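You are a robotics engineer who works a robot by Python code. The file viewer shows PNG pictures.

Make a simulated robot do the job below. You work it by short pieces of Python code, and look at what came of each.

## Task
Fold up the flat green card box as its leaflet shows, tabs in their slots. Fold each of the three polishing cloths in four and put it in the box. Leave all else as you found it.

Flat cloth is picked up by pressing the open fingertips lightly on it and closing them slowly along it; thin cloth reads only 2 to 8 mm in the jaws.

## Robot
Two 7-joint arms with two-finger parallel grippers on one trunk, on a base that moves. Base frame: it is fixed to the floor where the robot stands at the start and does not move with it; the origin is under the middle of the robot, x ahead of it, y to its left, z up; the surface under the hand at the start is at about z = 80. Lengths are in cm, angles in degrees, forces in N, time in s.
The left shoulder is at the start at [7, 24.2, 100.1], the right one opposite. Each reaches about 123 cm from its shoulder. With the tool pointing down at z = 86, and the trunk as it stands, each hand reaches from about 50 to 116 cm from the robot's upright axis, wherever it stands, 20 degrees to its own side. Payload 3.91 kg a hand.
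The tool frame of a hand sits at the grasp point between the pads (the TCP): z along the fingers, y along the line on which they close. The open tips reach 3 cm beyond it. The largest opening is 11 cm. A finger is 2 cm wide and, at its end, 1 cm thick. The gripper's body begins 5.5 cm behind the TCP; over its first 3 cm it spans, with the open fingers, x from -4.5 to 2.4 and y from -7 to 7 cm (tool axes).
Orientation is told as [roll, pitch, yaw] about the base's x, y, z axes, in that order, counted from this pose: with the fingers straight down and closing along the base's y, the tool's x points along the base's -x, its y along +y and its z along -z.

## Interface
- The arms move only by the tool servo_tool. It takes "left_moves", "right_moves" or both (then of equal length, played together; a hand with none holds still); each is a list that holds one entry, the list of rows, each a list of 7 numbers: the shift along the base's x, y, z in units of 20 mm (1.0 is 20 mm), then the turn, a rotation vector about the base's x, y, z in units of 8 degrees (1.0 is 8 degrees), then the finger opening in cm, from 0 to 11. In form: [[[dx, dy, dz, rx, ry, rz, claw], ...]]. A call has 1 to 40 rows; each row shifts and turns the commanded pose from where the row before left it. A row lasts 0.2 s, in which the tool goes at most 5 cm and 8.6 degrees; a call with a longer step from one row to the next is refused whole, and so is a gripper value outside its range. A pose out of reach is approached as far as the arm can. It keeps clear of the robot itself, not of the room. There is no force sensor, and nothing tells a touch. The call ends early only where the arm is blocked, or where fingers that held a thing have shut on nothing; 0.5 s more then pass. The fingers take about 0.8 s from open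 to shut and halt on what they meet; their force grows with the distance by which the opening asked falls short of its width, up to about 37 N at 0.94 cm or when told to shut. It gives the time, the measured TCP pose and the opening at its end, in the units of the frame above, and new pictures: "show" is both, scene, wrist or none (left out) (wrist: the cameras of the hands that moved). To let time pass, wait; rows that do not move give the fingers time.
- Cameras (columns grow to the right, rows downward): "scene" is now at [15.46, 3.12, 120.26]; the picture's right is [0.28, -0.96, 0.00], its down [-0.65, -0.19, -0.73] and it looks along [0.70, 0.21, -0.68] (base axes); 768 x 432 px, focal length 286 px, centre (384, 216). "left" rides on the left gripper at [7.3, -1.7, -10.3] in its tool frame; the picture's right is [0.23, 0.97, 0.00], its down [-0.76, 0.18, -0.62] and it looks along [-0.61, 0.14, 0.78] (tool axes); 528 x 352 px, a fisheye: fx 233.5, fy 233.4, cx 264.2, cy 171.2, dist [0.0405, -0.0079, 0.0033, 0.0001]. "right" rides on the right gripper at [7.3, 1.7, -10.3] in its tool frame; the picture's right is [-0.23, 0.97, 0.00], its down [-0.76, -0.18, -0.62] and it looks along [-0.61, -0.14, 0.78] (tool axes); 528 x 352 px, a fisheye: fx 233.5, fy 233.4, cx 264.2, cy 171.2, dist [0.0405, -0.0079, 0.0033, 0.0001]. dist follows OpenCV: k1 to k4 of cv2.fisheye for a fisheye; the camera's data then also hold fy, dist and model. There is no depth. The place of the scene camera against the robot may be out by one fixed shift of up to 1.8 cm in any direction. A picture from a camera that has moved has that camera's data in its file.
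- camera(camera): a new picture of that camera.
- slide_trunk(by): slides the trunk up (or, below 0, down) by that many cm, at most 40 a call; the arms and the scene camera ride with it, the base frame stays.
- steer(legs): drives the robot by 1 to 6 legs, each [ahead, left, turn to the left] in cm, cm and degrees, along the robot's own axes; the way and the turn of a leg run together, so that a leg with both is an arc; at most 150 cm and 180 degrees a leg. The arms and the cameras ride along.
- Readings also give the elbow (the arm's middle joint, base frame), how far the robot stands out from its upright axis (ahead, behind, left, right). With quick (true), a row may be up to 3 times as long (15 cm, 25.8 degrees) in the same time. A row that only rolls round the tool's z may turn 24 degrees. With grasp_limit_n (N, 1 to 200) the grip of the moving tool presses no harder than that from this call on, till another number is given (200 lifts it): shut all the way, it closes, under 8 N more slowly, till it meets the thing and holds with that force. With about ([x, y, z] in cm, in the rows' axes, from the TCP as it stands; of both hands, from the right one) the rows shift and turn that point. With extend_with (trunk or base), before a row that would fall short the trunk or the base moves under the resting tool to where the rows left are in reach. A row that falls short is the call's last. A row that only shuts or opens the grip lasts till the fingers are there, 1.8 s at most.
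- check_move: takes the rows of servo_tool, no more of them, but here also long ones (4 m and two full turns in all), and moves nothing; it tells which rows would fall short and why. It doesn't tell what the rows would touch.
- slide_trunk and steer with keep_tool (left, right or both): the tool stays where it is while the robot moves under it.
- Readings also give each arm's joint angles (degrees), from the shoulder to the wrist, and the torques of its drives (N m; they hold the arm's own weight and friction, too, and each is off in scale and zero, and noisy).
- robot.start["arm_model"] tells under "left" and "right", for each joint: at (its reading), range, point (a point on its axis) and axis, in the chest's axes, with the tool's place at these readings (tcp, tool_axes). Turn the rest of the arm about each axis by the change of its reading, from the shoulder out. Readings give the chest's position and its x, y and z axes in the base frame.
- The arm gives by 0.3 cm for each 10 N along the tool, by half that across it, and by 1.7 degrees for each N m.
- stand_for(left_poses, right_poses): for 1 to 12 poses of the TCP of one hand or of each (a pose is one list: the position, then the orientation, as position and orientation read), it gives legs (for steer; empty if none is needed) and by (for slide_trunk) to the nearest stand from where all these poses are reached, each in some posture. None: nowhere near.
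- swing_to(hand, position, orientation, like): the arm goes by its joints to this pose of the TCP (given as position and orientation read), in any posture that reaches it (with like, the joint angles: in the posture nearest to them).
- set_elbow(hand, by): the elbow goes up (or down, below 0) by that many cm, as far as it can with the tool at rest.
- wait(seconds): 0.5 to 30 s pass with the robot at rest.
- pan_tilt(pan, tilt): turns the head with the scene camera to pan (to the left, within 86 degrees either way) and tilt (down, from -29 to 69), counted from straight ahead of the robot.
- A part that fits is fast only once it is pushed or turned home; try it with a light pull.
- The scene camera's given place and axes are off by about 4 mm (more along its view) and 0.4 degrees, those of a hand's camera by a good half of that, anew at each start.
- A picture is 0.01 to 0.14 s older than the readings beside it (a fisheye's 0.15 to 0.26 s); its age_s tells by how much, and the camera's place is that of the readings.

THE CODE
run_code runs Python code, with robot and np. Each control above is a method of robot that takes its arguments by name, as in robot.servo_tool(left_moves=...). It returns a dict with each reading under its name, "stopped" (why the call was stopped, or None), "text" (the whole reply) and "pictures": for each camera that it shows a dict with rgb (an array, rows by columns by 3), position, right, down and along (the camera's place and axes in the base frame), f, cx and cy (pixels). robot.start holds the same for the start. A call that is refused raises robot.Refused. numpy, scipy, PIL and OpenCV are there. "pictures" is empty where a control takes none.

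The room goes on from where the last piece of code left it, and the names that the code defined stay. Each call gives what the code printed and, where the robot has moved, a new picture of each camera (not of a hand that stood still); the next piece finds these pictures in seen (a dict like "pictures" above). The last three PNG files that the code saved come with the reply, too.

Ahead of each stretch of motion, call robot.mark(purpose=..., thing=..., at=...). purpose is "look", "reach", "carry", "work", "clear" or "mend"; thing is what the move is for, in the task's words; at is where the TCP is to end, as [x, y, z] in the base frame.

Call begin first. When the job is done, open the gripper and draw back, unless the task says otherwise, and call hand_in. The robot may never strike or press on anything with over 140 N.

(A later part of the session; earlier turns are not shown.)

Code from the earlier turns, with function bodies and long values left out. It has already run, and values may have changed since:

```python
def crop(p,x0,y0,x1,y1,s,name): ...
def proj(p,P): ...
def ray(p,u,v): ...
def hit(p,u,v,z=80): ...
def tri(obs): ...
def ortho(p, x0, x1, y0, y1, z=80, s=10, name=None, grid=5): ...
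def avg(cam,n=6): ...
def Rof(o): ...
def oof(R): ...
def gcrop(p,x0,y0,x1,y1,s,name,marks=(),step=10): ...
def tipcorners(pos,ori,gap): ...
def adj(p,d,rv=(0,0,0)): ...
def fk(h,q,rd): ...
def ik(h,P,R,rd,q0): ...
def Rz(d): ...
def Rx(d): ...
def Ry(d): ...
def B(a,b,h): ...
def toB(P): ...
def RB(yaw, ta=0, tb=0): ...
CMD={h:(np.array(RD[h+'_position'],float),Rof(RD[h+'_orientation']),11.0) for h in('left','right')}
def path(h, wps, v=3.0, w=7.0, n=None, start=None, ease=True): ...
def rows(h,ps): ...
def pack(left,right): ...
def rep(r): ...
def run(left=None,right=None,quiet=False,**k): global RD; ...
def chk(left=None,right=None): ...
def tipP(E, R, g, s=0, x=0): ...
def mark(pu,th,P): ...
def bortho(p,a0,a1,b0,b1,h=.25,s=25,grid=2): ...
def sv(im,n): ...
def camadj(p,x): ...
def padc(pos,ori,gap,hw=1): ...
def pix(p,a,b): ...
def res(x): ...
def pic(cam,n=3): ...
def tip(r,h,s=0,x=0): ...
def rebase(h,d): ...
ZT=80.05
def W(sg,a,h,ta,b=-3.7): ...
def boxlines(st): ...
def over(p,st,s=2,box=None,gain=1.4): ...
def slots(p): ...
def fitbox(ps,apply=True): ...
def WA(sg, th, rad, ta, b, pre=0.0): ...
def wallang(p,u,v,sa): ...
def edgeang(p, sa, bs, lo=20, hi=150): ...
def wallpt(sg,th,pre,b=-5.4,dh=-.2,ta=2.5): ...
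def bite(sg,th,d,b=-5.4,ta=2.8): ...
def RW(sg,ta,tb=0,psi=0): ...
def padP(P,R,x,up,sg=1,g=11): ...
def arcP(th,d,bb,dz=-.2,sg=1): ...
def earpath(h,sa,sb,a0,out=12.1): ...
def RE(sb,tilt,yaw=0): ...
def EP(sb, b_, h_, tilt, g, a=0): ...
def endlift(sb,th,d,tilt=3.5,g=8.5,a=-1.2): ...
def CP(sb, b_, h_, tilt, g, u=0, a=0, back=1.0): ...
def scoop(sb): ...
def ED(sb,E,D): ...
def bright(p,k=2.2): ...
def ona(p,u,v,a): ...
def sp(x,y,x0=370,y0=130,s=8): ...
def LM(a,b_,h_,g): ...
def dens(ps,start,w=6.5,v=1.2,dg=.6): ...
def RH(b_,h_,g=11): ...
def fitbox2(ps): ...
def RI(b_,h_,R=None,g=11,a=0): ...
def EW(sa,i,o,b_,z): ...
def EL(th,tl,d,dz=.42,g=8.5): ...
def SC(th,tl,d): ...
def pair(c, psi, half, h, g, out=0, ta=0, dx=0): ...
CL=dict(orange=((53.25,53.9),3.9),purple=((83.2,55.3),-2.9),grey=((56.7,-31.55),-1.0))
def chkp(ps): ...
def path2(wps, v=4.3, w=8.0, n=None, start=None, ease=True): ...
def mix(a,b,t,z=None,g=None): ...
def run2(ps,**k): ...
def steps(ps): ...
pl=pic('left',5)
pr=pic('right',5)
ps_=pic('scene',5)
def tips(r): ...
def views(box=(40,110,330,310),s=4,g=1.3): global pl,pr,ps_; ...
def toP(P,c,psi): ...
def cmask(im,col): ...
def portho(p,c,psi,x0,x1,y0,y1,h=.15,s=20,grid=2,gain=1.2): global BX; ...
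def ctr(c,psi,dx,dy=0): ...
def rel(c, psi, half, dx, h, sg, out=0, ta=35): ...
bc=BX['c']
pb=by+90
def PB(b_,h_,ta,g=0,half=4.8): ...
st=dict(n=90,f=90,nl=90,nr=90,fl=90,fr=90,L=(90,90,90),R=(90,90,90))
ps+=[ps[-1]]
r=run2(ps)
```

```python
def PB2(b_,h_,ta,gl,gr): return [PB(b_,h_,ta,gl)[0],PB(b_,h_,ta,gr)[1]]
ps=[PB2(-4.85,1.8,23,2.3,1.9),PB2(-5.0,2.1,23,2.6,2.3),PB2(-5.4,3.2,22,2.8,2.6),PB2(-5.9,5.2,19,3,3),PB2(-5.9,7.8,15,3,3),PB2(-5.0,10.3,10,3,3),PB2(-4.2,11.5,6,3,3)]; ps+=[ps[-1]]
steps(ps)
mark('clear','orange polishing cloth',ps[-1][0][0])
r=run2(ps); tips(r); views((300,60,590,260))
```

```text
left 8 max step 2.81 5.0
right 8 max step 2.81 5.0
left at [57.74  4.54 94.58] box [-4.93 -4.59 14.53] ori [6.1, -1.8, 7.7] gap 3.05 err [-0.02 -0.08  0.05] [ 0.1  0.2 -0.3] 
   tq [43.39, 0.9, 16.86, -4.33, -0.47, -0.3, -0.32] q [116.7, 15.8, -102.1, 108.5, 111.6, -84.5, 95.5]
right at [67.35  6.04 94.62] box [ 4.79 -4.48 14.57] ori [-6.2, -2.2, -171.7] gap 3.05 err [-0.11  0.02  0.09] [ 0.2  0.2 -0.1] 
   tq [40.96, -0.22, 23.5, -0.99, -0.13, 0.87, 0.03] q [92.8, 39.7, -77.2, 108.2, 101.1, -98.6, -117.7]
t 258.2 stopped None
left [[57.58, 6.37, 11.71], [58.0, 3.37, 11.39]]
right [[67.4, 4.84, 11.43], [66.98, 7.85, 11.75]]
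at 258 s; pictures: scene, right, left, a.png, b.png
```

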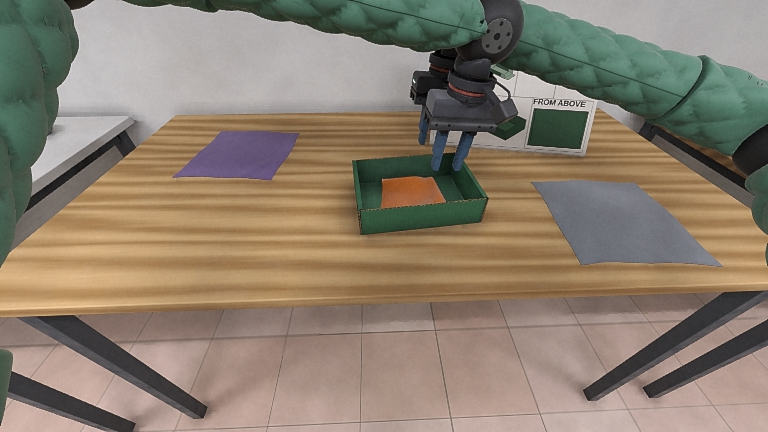

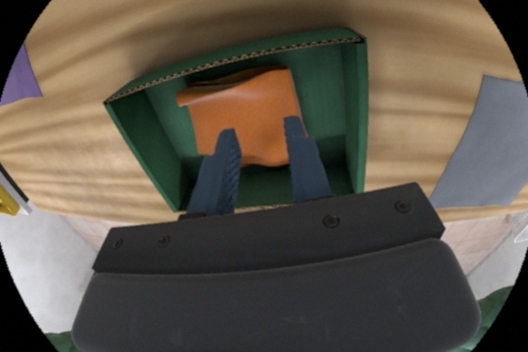

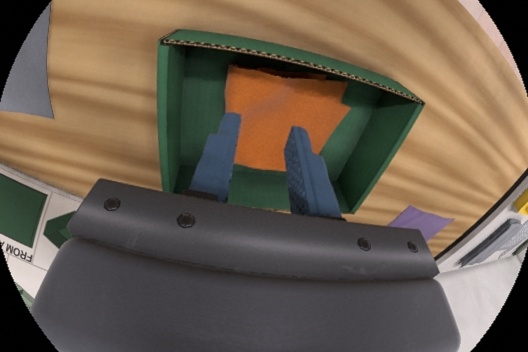

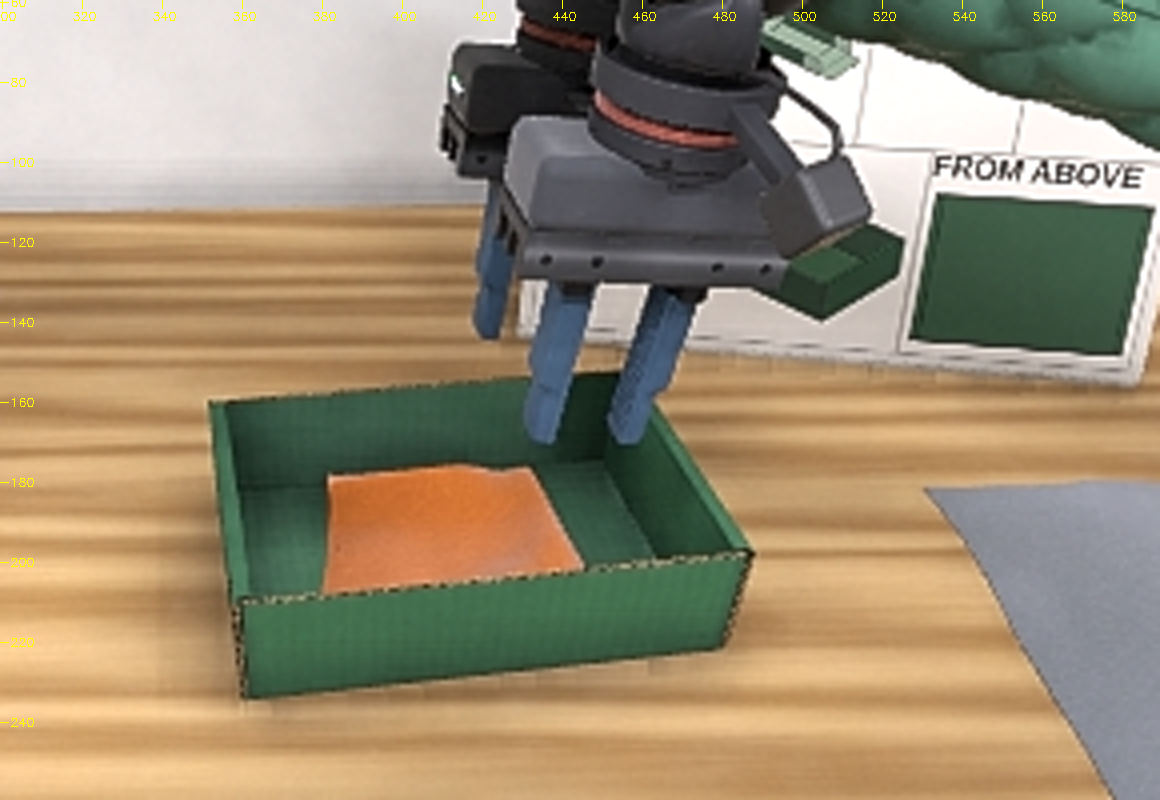

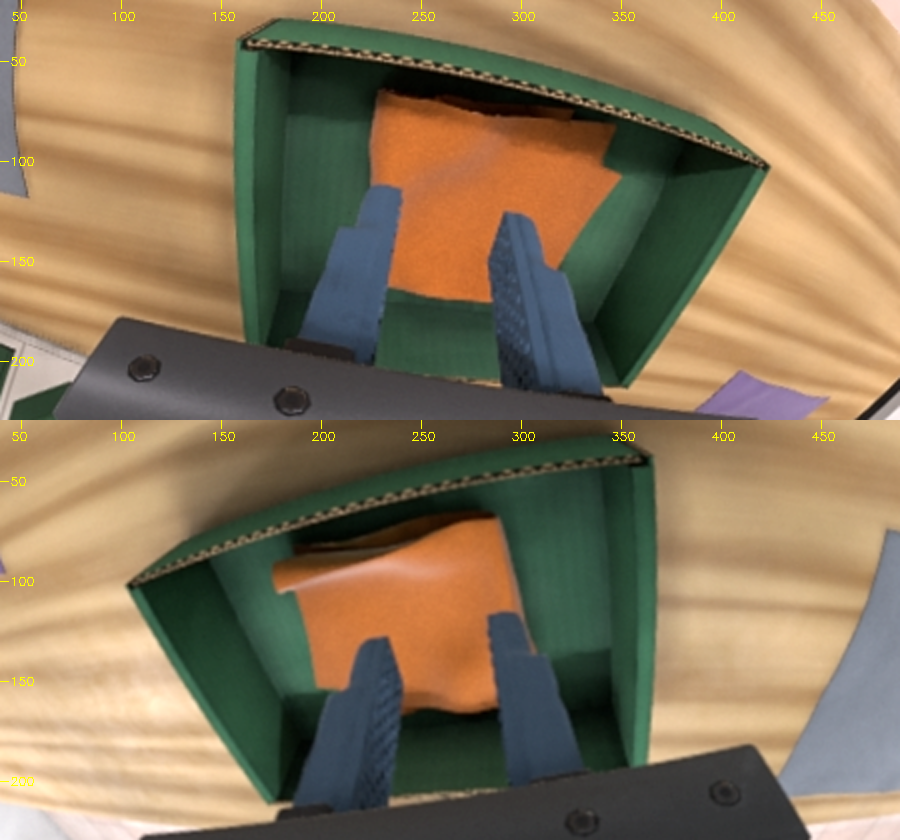

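```python
pl=pic('left',6); pr=pic('right',6); ps_=pic('scene',8)
sv(np.hstack([bortho(q,-10,10,-10,10,h=.7,s=30,grid=2) for q in(pl,pr)]),'a.png')
gcrop(bright(pl,1.6),210,50,370,190,7,'b.png'); gcrop(bright(pr,1.6),160,55,320,180,7,'c.png')
```

```text
at 258 s; pictures: a.png, b.png, c.png
```

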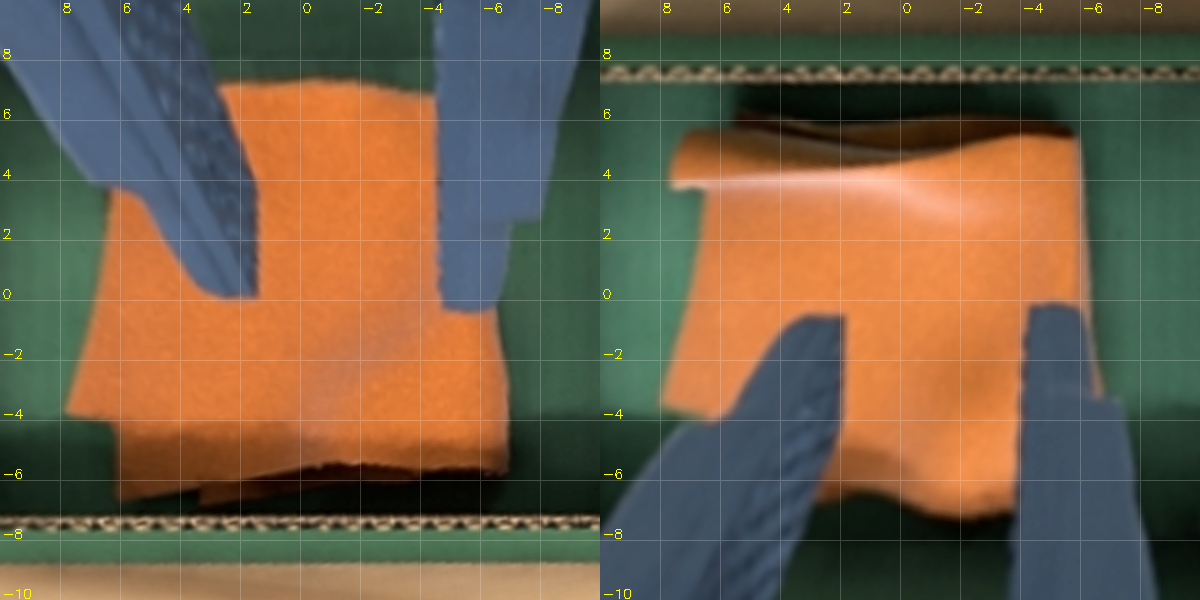

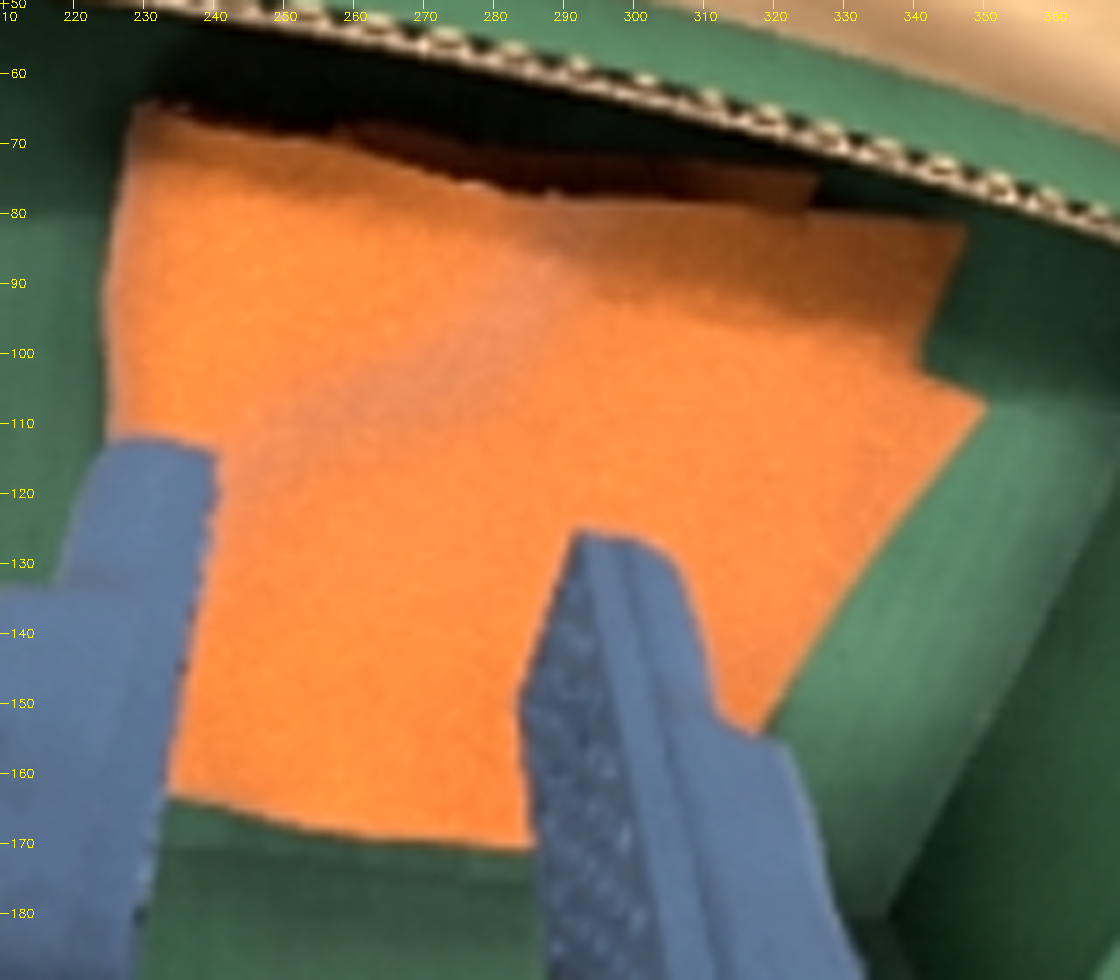

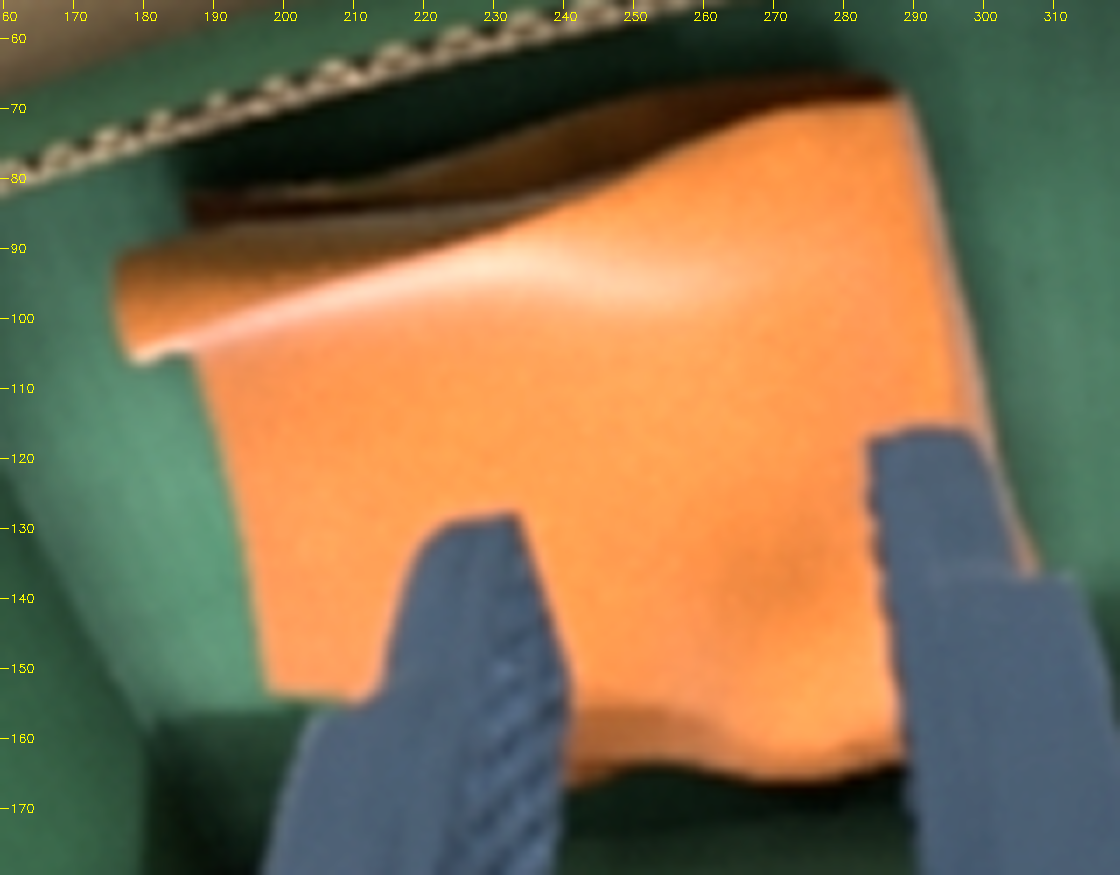

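```python
for nm,ob in(('C1',[(pl,350.3,107.5),(pr,197.5,153)]),('curl top',[(ps_,381.5,178),(pr,179,106)]),('fold far',[(ps_,431.5,176.5),(pr,289,68)])):
    X,e=tri(ob); print(nm,np.round(toB(X),2),e)
PLo,PRo=pl,pr
ps=path2([pair(ctr(bc,pb,11,-1.5),pb-16,5.6,11.5,5,1,0)],v=4,w=7,ease=False); ps+=[ps[-1]]
steps(ps); chkp(ps)
mark('reach','purple polishing cloth',pair(*CL['purple'],10.5,4,5)[0][0])
r=run2(ps)
pl=pic('left',6); pr=pic('right',6); ps_=pic('scene',8)
sv(np.hstack([bortho(q,-10,10,-10,10,h=.7,s=30,grid=2) for q in(pl,pr)]),'a.png')
for q,n in((pl,'b.png'),(pr,'c.png')):
    u,v=proj(q,B(0,2,.5)).astype(int); gcrop(bright(q,1.7),max(u-85,0),max(v-75,0),u+85,v+65,7,n)
```

```text
C1 [-3.61  8.13  0.34] [array([0.8, 0.4]), array([ 0.7, -0.4])]
curl top [4.81 5.94 3.47] [array([0.5, 0.3]), array([-1.2,  0.1])]
fold far [ 5.83 -5.99  2.07] [array([0.3, 0. ]), array([-0.6, -0. ])]
left 6 max step 3.42 3.41
right 6 max step 2.82 3.43
every row is in reach
left at [56.27 21.61 94.6 ] box [-3.95 12.51 14.55] ori [-0.1, -1.0, -8.1] gap 4.95 err [-0.01 -0.05  0.05] [-0.1  0.  -0.3] 
   tq [40.51, -6.46, 15.6, -3.52, -0.4, -0.15, -0.43] q [115.3, 37.4, -100.8, 122.0, 108.1, -83.5, 73.6]
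right at [67.35 20.06 94.67] box [ 6.8   9.39 14.62] ori [0.2, -1.2, 172.1] gap 4.95 err [-0.13 -0.07  0.12] [-0.2  0.2 -0.1] 
   tq [42.19, -0.47, 21.06, -1.35, -0.27, 0.65, -0.19] q [96.0, 24.8, -81.3, 102.3, 98.5, -99.9, -93.4]
t 260.5 stopped None
at 260 s; pictures: scene, right, left, a.png, b.png, c.png
```

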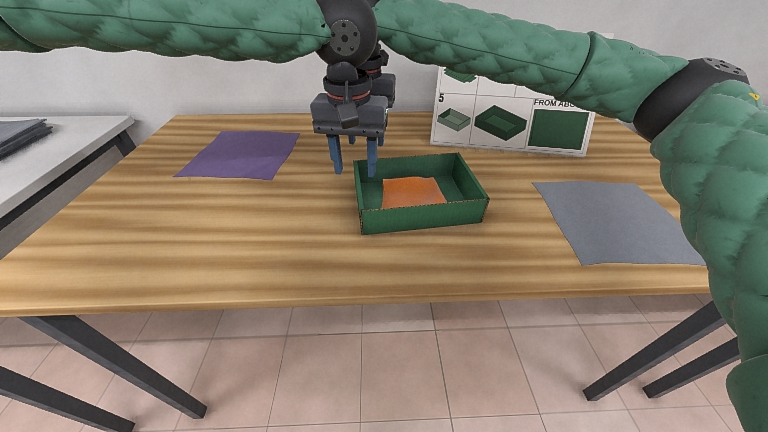

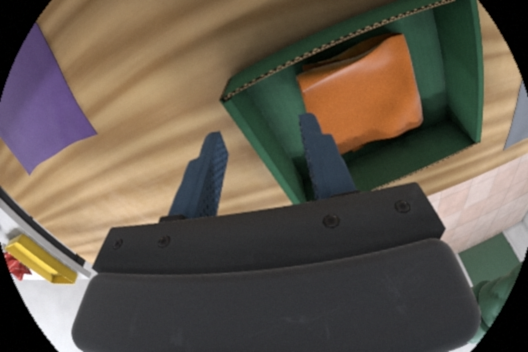

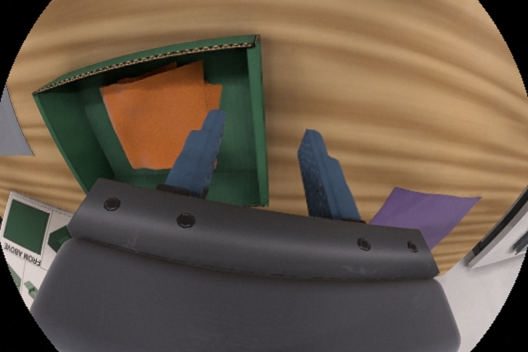

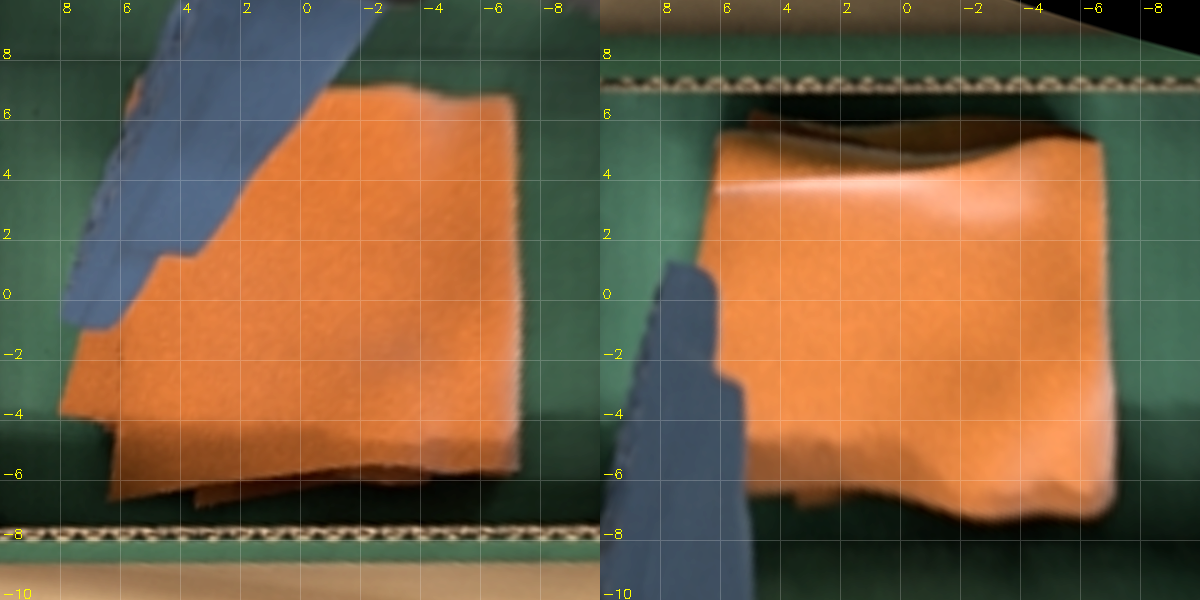

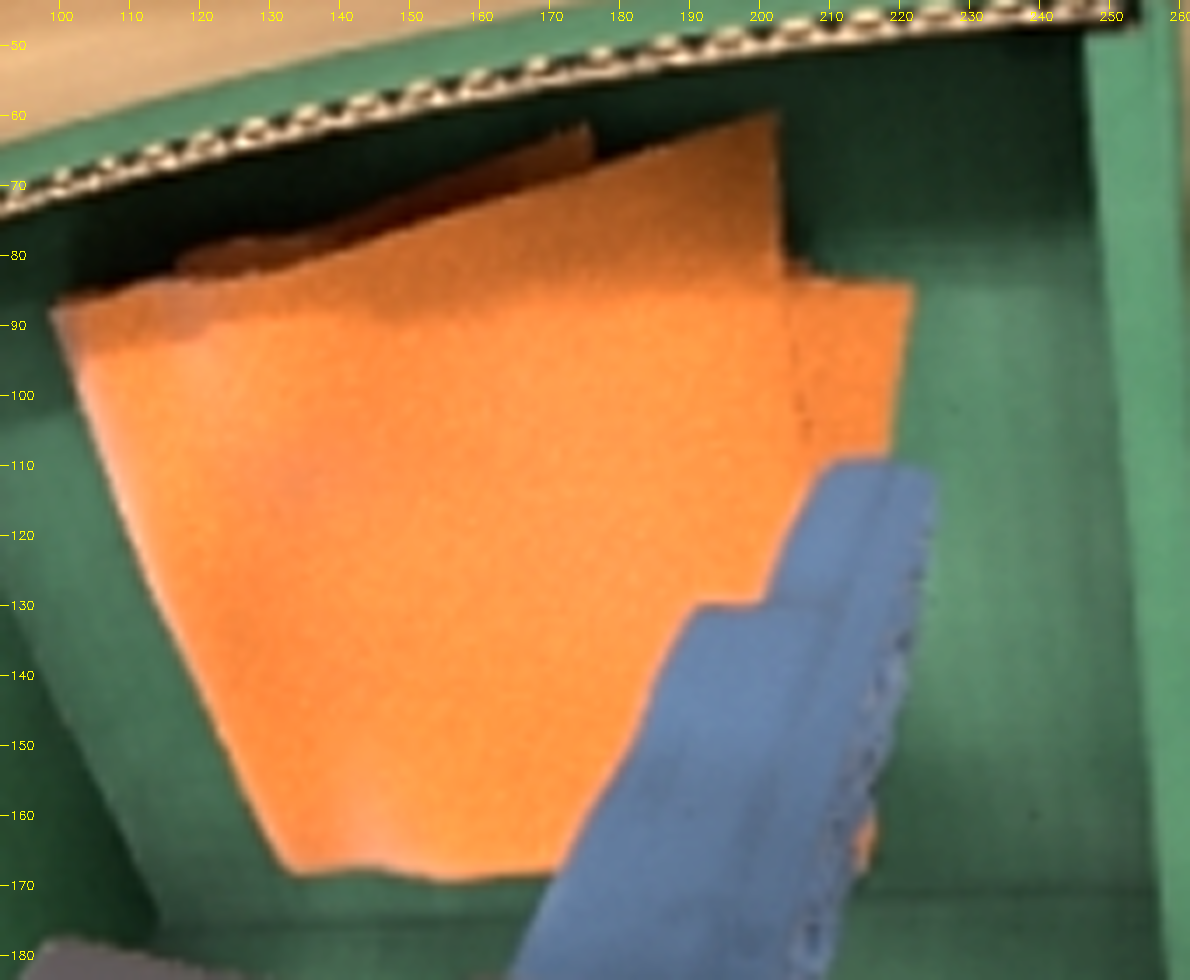

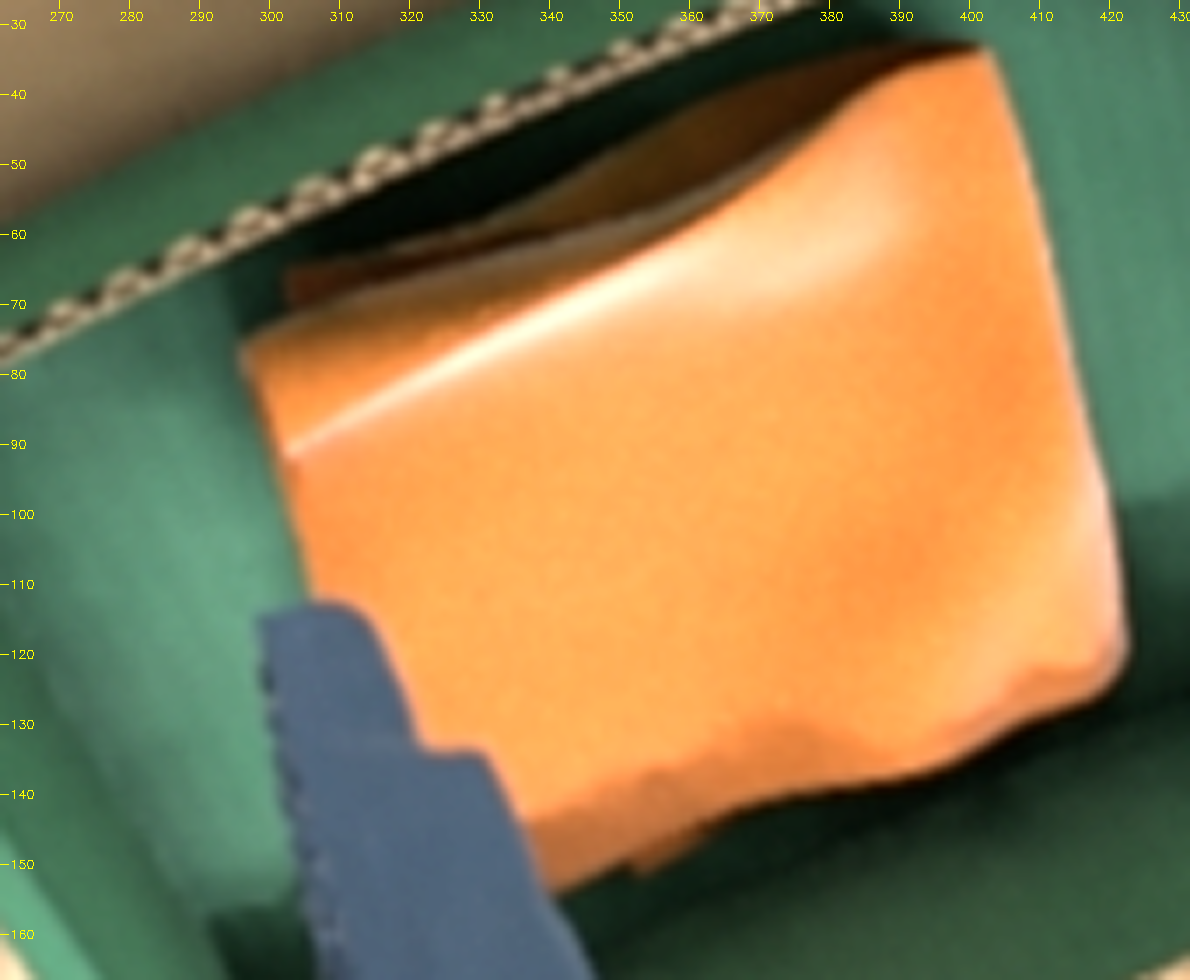

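```python
c,psi=CL['purple']; hv=pair(c,psi,10.3,4.0,4.6)
A=[CMD['left'],CMD['right']]
ps=path2([[mix(A[i],hv[i],.55,ZT+12.5) for i in(0,1)],hv],w=8.2)+[hv]
steps(ps); chkp(ps)
cw=(58,48); 
seq=[hv,pair(c,psi,10.5,0,4.6),pair(c,psi,10.5,13.5,0,dx=-3),pair(cw,0,10.5,12,0,dx=7),pair(cw,0,10.5,1.2,0,0,42,-5),pair(cw,0,10.5,4,0,0,42,-7),
     pair(ctr(cw,0,-2,5),45,7,6,4,1,15),pair(cw,90,4.8,3,4,2,0,11.5),pair(cw,90,4.8,0,4,2,0,11.5),pair(cw,90,4.8,9,0,2,15,0),pair(cw,90,4.8,1.2,0,2,40,-10)]
chkp(seq)
```

```text
left 15 max step 4.19 6.83
right 15 max step 2.54 6.83
every row is in reach
left hand would fall short: row 6, 7 (row 6: joint 4 at its end (1 is at the shoulder); short by 3.1 cm and 0.0 degrees; another posture of the arm reaches the last pose; with extend_with the robot looks for a place from which the rows are in reach)
at 260 s; pictures: scene
```

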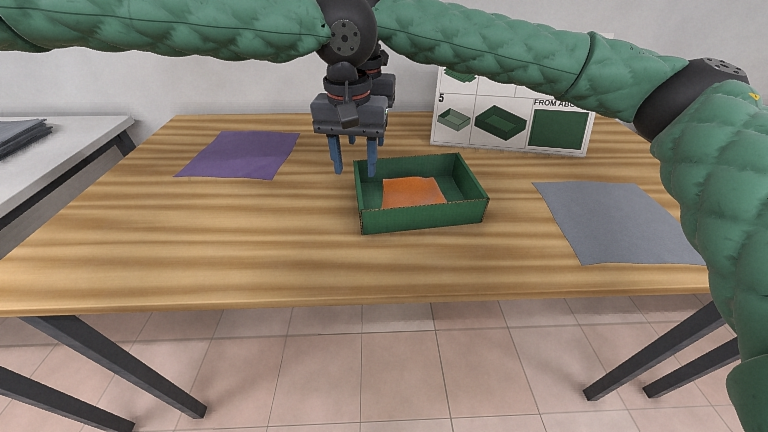

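```python
mark('reach','purple polishing cloth',hv[0][0])
r=run2(ps); print(r['left_elbow'],r['right_elbow'])
pl=pic('left',5); pr=pic('right',5); ps_=pic('scene',5)
sv(np.hstack([portho(pl,c,psi,-15,15,0,15,s=28,grid=1),portho(pr,c,psi,-15,15,-15,0,s=28,grid=1)]),'c.png')
```

```text
left at [83.69 65.61 87.07] box [29.48 52.14  7.02] ori [0.0, -0.1, -93.1] gap 4.65 err [-0.03  0.02  0.02] [-0.1  0.  -0.2] 
   tq [43.52, -10.31, 18.01, -0.6, -0.45, -0.34, -0.41] q [103.5, 55.5, -102.1, 81.5, 97.2, -89.7, -68.0]
right at [82.57 44.9  87.14] box [25.41 31.8   7.09] ori [0.2, 0.0, 87.4] gap 4.65 err [-0.11 -0.11  0.09] [0.  0.2 0.3] 
   tq [48.93, 0.59, 18.65, 0.61, -0.43, 0.75, -0.23] q [94.9, -6.1, -88.8, 57.5, 93.5, -92.8, -23.6]
t 263.8 stopped None
[35.7, 82.9, 106.7] [56.2, 1.3, 104.2]
at 264 s; pictures: scene, right, left, c.png
```

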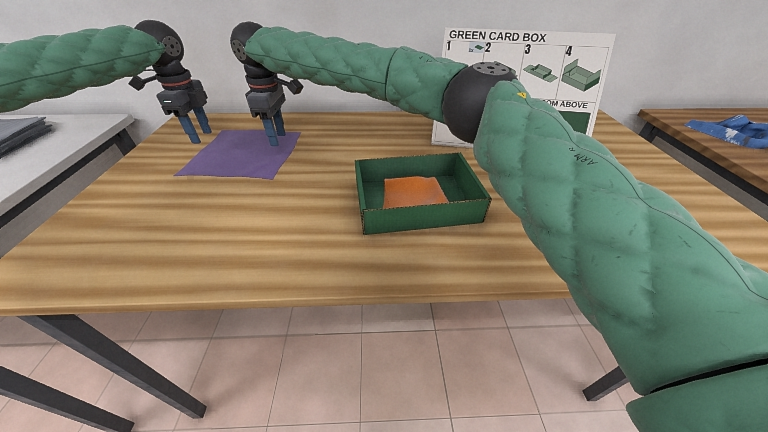

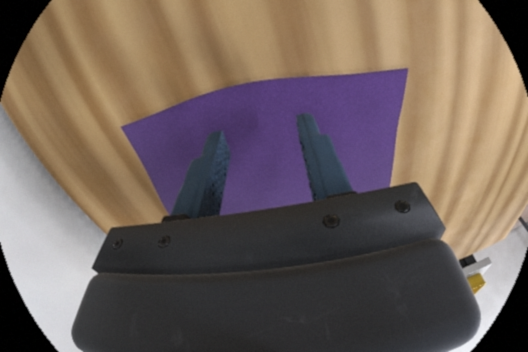

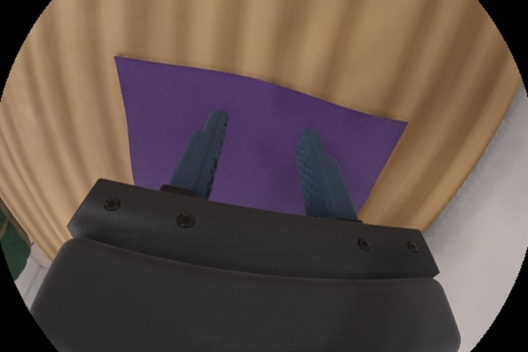

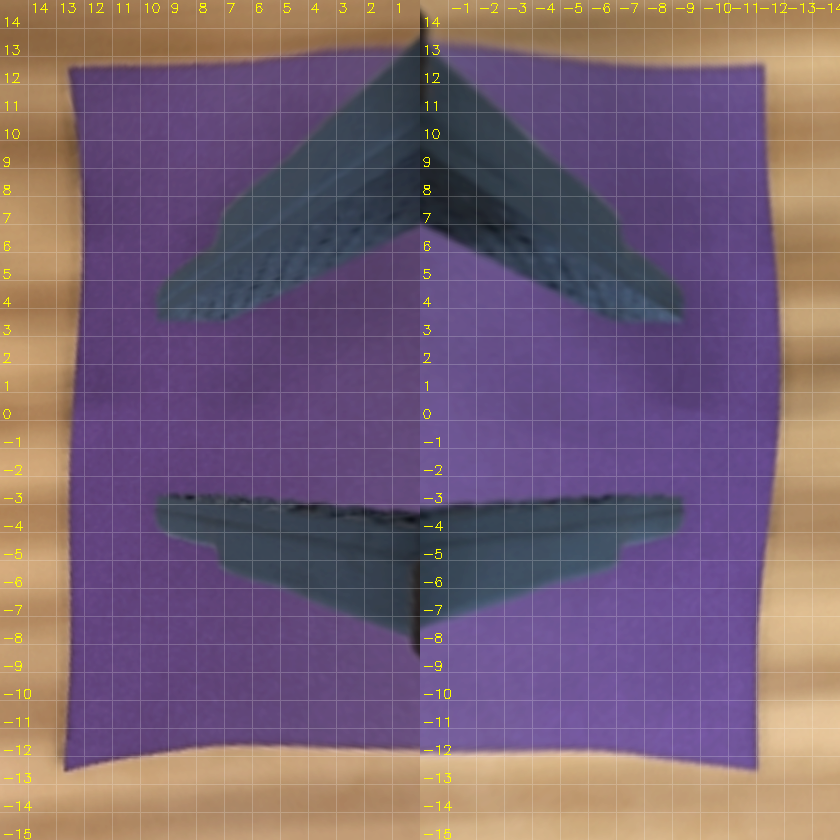

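```python
c=ctr(c,psi,.08,.15)
def pinch(c,psi,half,g0,hc,out=0,drift=-.14,dx=0,st=.6):
    ps=[pair(c,psi,half,hc+e,g0,out,0,dx) for e in(2.7,1.3,.5,.1,0)]
    G=list(np.arange(g0-st,.9,-st))+[0,0,0]
    return ps+[pair(c,psi,half,hc,float(g),out,0,dx+drift*(i+1)) for i,g in enumerate(G)],dx+drift*len(G)
ps,d0=pinch(c,psi,10.55,4.6,-.1); print(len(ps),d0)
mark('work','purple polishing cloth: pinch its middle line',ps[-1][0][0])
r=run2(ps); tips(r); views((120,60,410,260))
sv(np.hstack([portho(pl,ctr(c,psi,d0),psi,-15,15,0,15,s=28,grid=1),portho(pr,ctr(c,psi,d0),psi,-15,15,-15,0,s=28,grid=1)]),'c.png')
```

```text
14 -1.2600000000000002
left at [82.7  66.02 83.15] box [28.56 52.69  3.1 ] ori [-0.1, 0.0, -93.1] gap 0.3 err [ 0.14 -0.03  0.2 ] [ 0.   0.1 -0.2] 
   tq [39.41, -8.46, 16.44, 0.83, -0.4, -0.66, -0.37] q [101.4, 56.8, -103.1, 83.2, 96.1, -87.0, -67.6]
right at [81.42 44.97 83.23] box [24.29 32.04  3.18] ori [0.1, 0.1, 87.3] gap 0.28 err [-0.08 -0.    0.28] [-0.1  0.1  0.2] 
   tq [45.14, -0.45, 17.19, 0.5, 0.08, 0.43, 0.18] q [92.3, -5.3, -89.3, 60.2, 91.3, -91.3, -21.6]
t 267.1 stopped None
left [[82.84, 66.01, 0.1], [82.54, 66.03, 0.1]]
right [[81.27, 44.97, 0.18], [81.55, 44.96, 0.18]]
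at 267 s; pictures: scene, right, left, a.png, b.png, c.png
```

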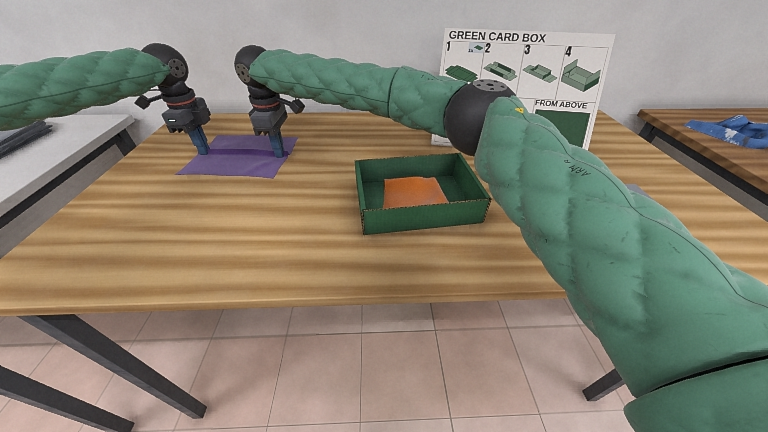

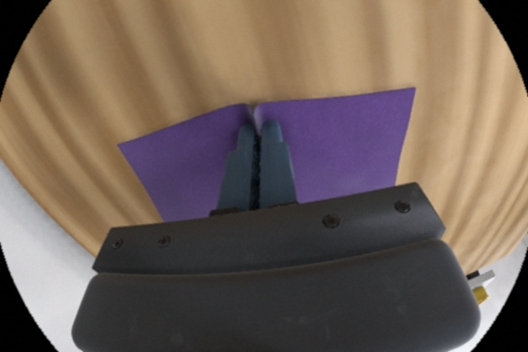

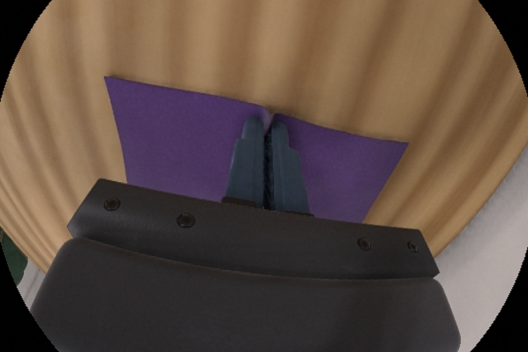

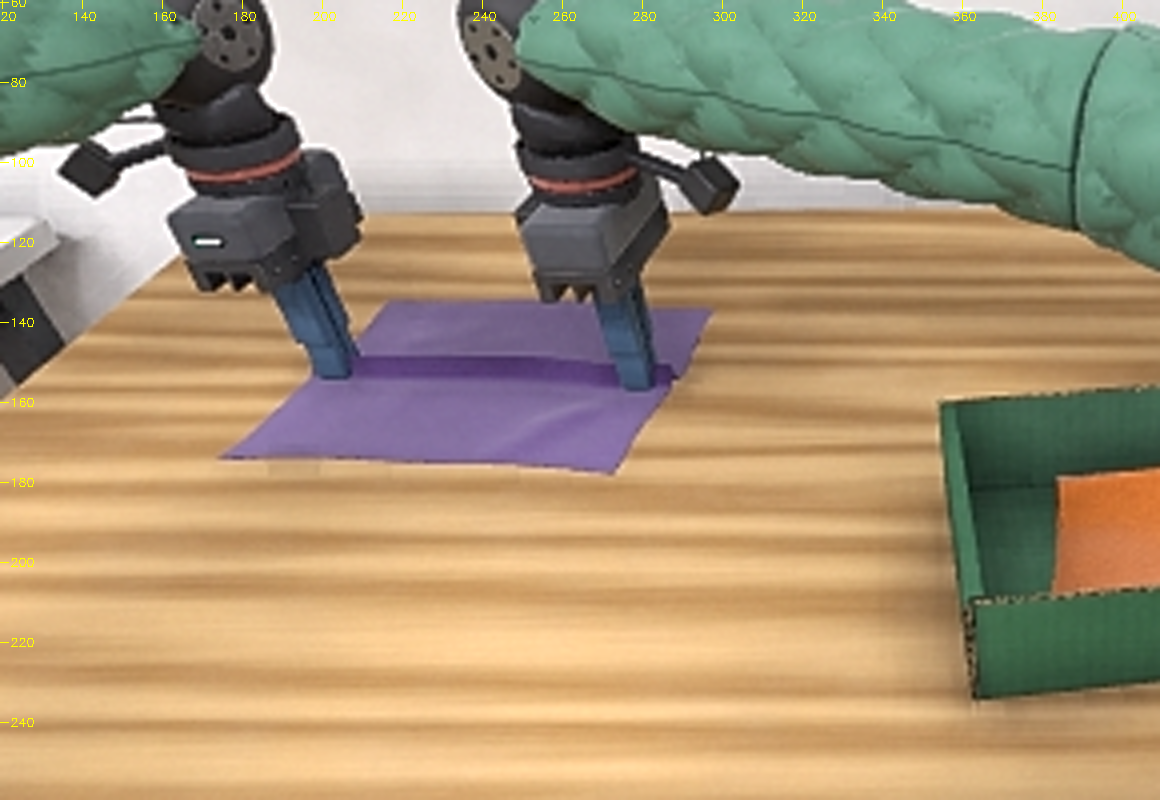

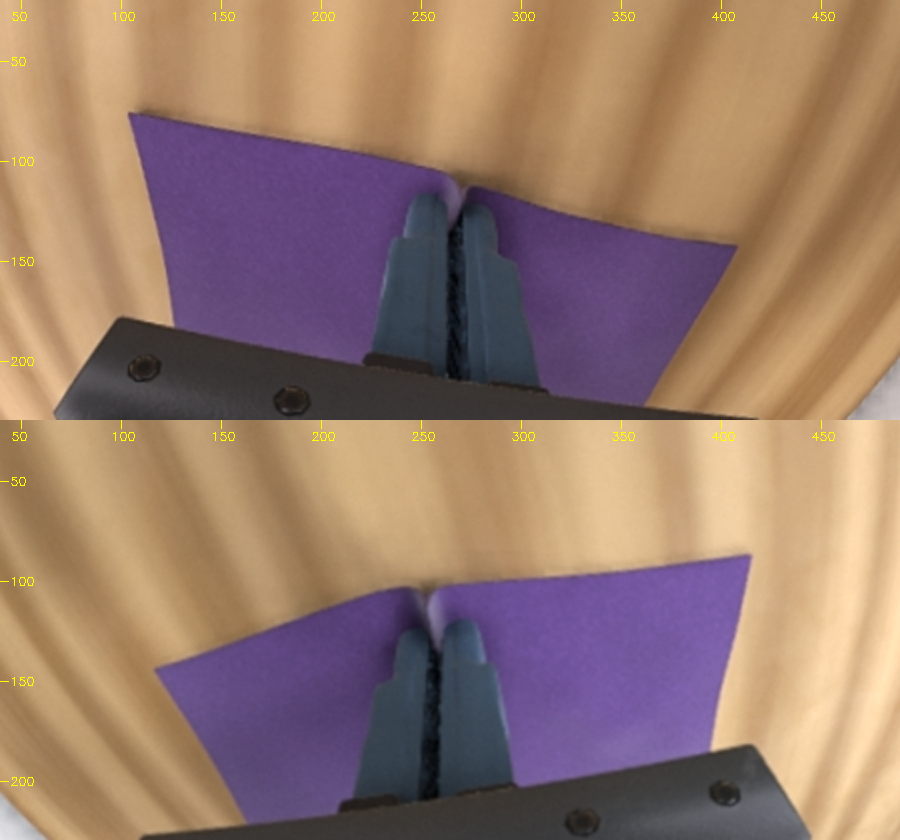

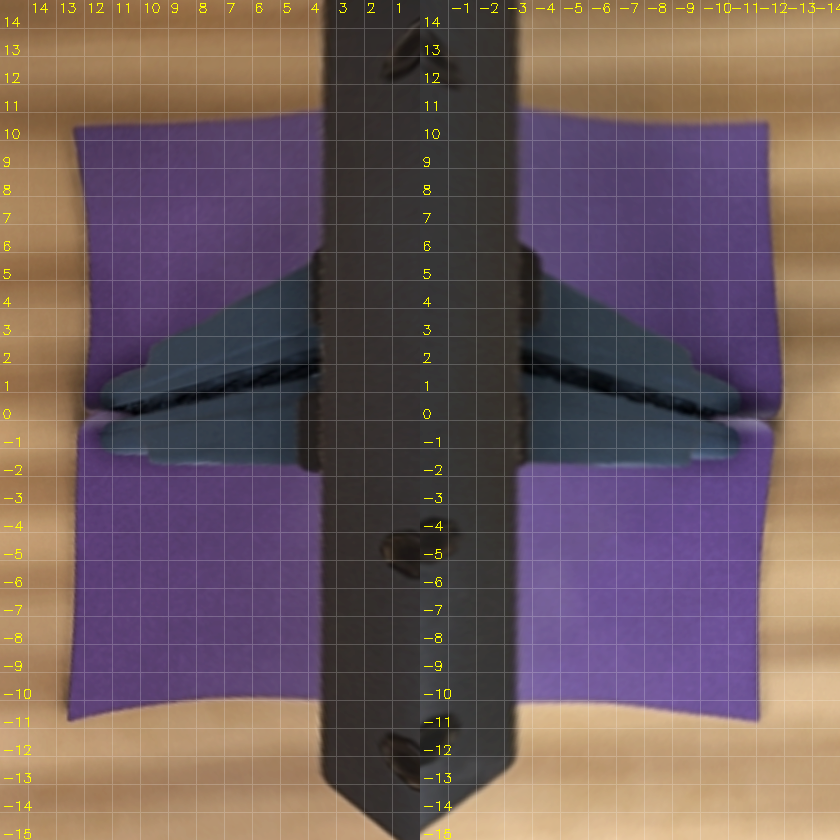

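```python
cw=(64,48); pw=4.0
LAY=[(.6,12.2,0),(1.8,10.7,4),(4.0,8.7,12),(7.0,6.1,22),(10.0,3.6,31),(12.5,1.9,38),(14.0,1.2,42)]
w=[pair(c,psi,10.55,3,0,dx=d0-.3),pair(ctr(c,psi,d0-2.5,-1.5),psi+1.5,10.55,9,0),pair(ctr(cw,pw,11.5,2),pw-2,10.55,13.3,0)]+[pair(cw,pw,10.55,h_,0,0,t_,9.1-d_) for d_,h_,t_ in LAY]
ps=path2(w,v=2.3,w=6); ps+=[ps[-1]]
steps(ps); chkp(ps+rel(cw,pw,10.55,-4.9,1.2,-1,ta=42))
```

```text
left 21 max step 2.41 5.18
right 21 max step 2.21 5.18
every row is in reach
at 267 s; pictures: scene
```

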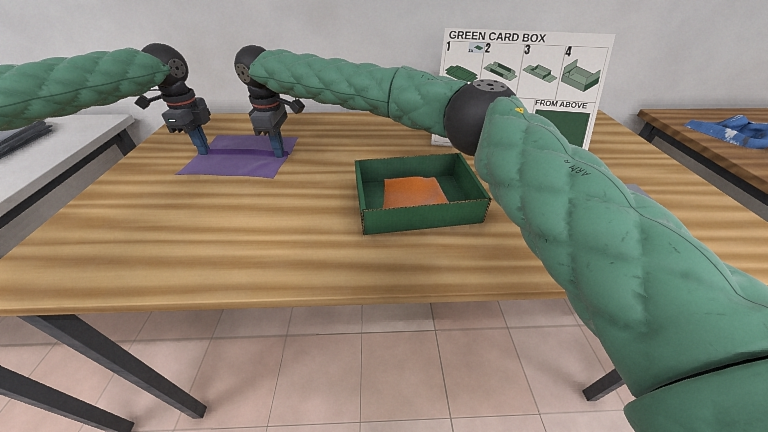

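```python
w=[pair(c,psi,10.55,3,0,dx=d0-.2),pair(ctr(c,psi,d0-1.3,-.7),psi+1,10.55,9,0),pair(ctr(c,psi,d0-3.3,-2.2),psi+2.5,10.55,13.4,0),pair(ctr(cw,pw,10.5,1),pw-1,10.55,13.6,0)]+[pair(cw,pw,10.55,h_,0,0,t_,9.1-d_) for d_,h_,t_ in LAY]
ps=path2(w,v=2.2,w=6); ps+=[ps[-1]]
steps(ps)
mark('work','purple polishing cloth: fold it in half',ps[-1][0][0])
r=run2(ps); tips(r); views((100,80,390,280))
```

```text
left 22 max step 2.52 5.21
right 22 max step 2.46 5.21
left at [56.36 58.07 83.44] box [ 1.36 48.58  3.39] ori [42.1, 0.0, -86.2] gap 0.3 err [-0.01  0.03 -0.04] [ 0.  -0.1 -0.2] 
   tq [16.93, -9.21, 15.51, 1.79, -0.85, -0.04, -0.45] q [101.8, 86.7, -104.3, 139.4, 50.5, -66.5, -24.8]
right at [57.73 36.95 83.51] box [-0.31 27.49  3.46] ori [-41.8, -0.1, 94.0] gap 0.28 err [-0.12 -0.04  0.03] [0.1 0.2 0. ] 
   tq [38.45, 2.26, 24.22, -1.62, -0.88, 0.37, -0.14] q [99.9, 7.9, -99.9, 117.7, 54.2, -90.3, 18.9]
t 271.8 stopped None
left [[58.48, 58.21, 1.26], [58.26, 58.2, 1.06]]
right [[59.62, 37.09, 1.13], [59.83, 37.1, 1.32]]
at 272 s; pictures: scene, right, left, a.png, b.png
```

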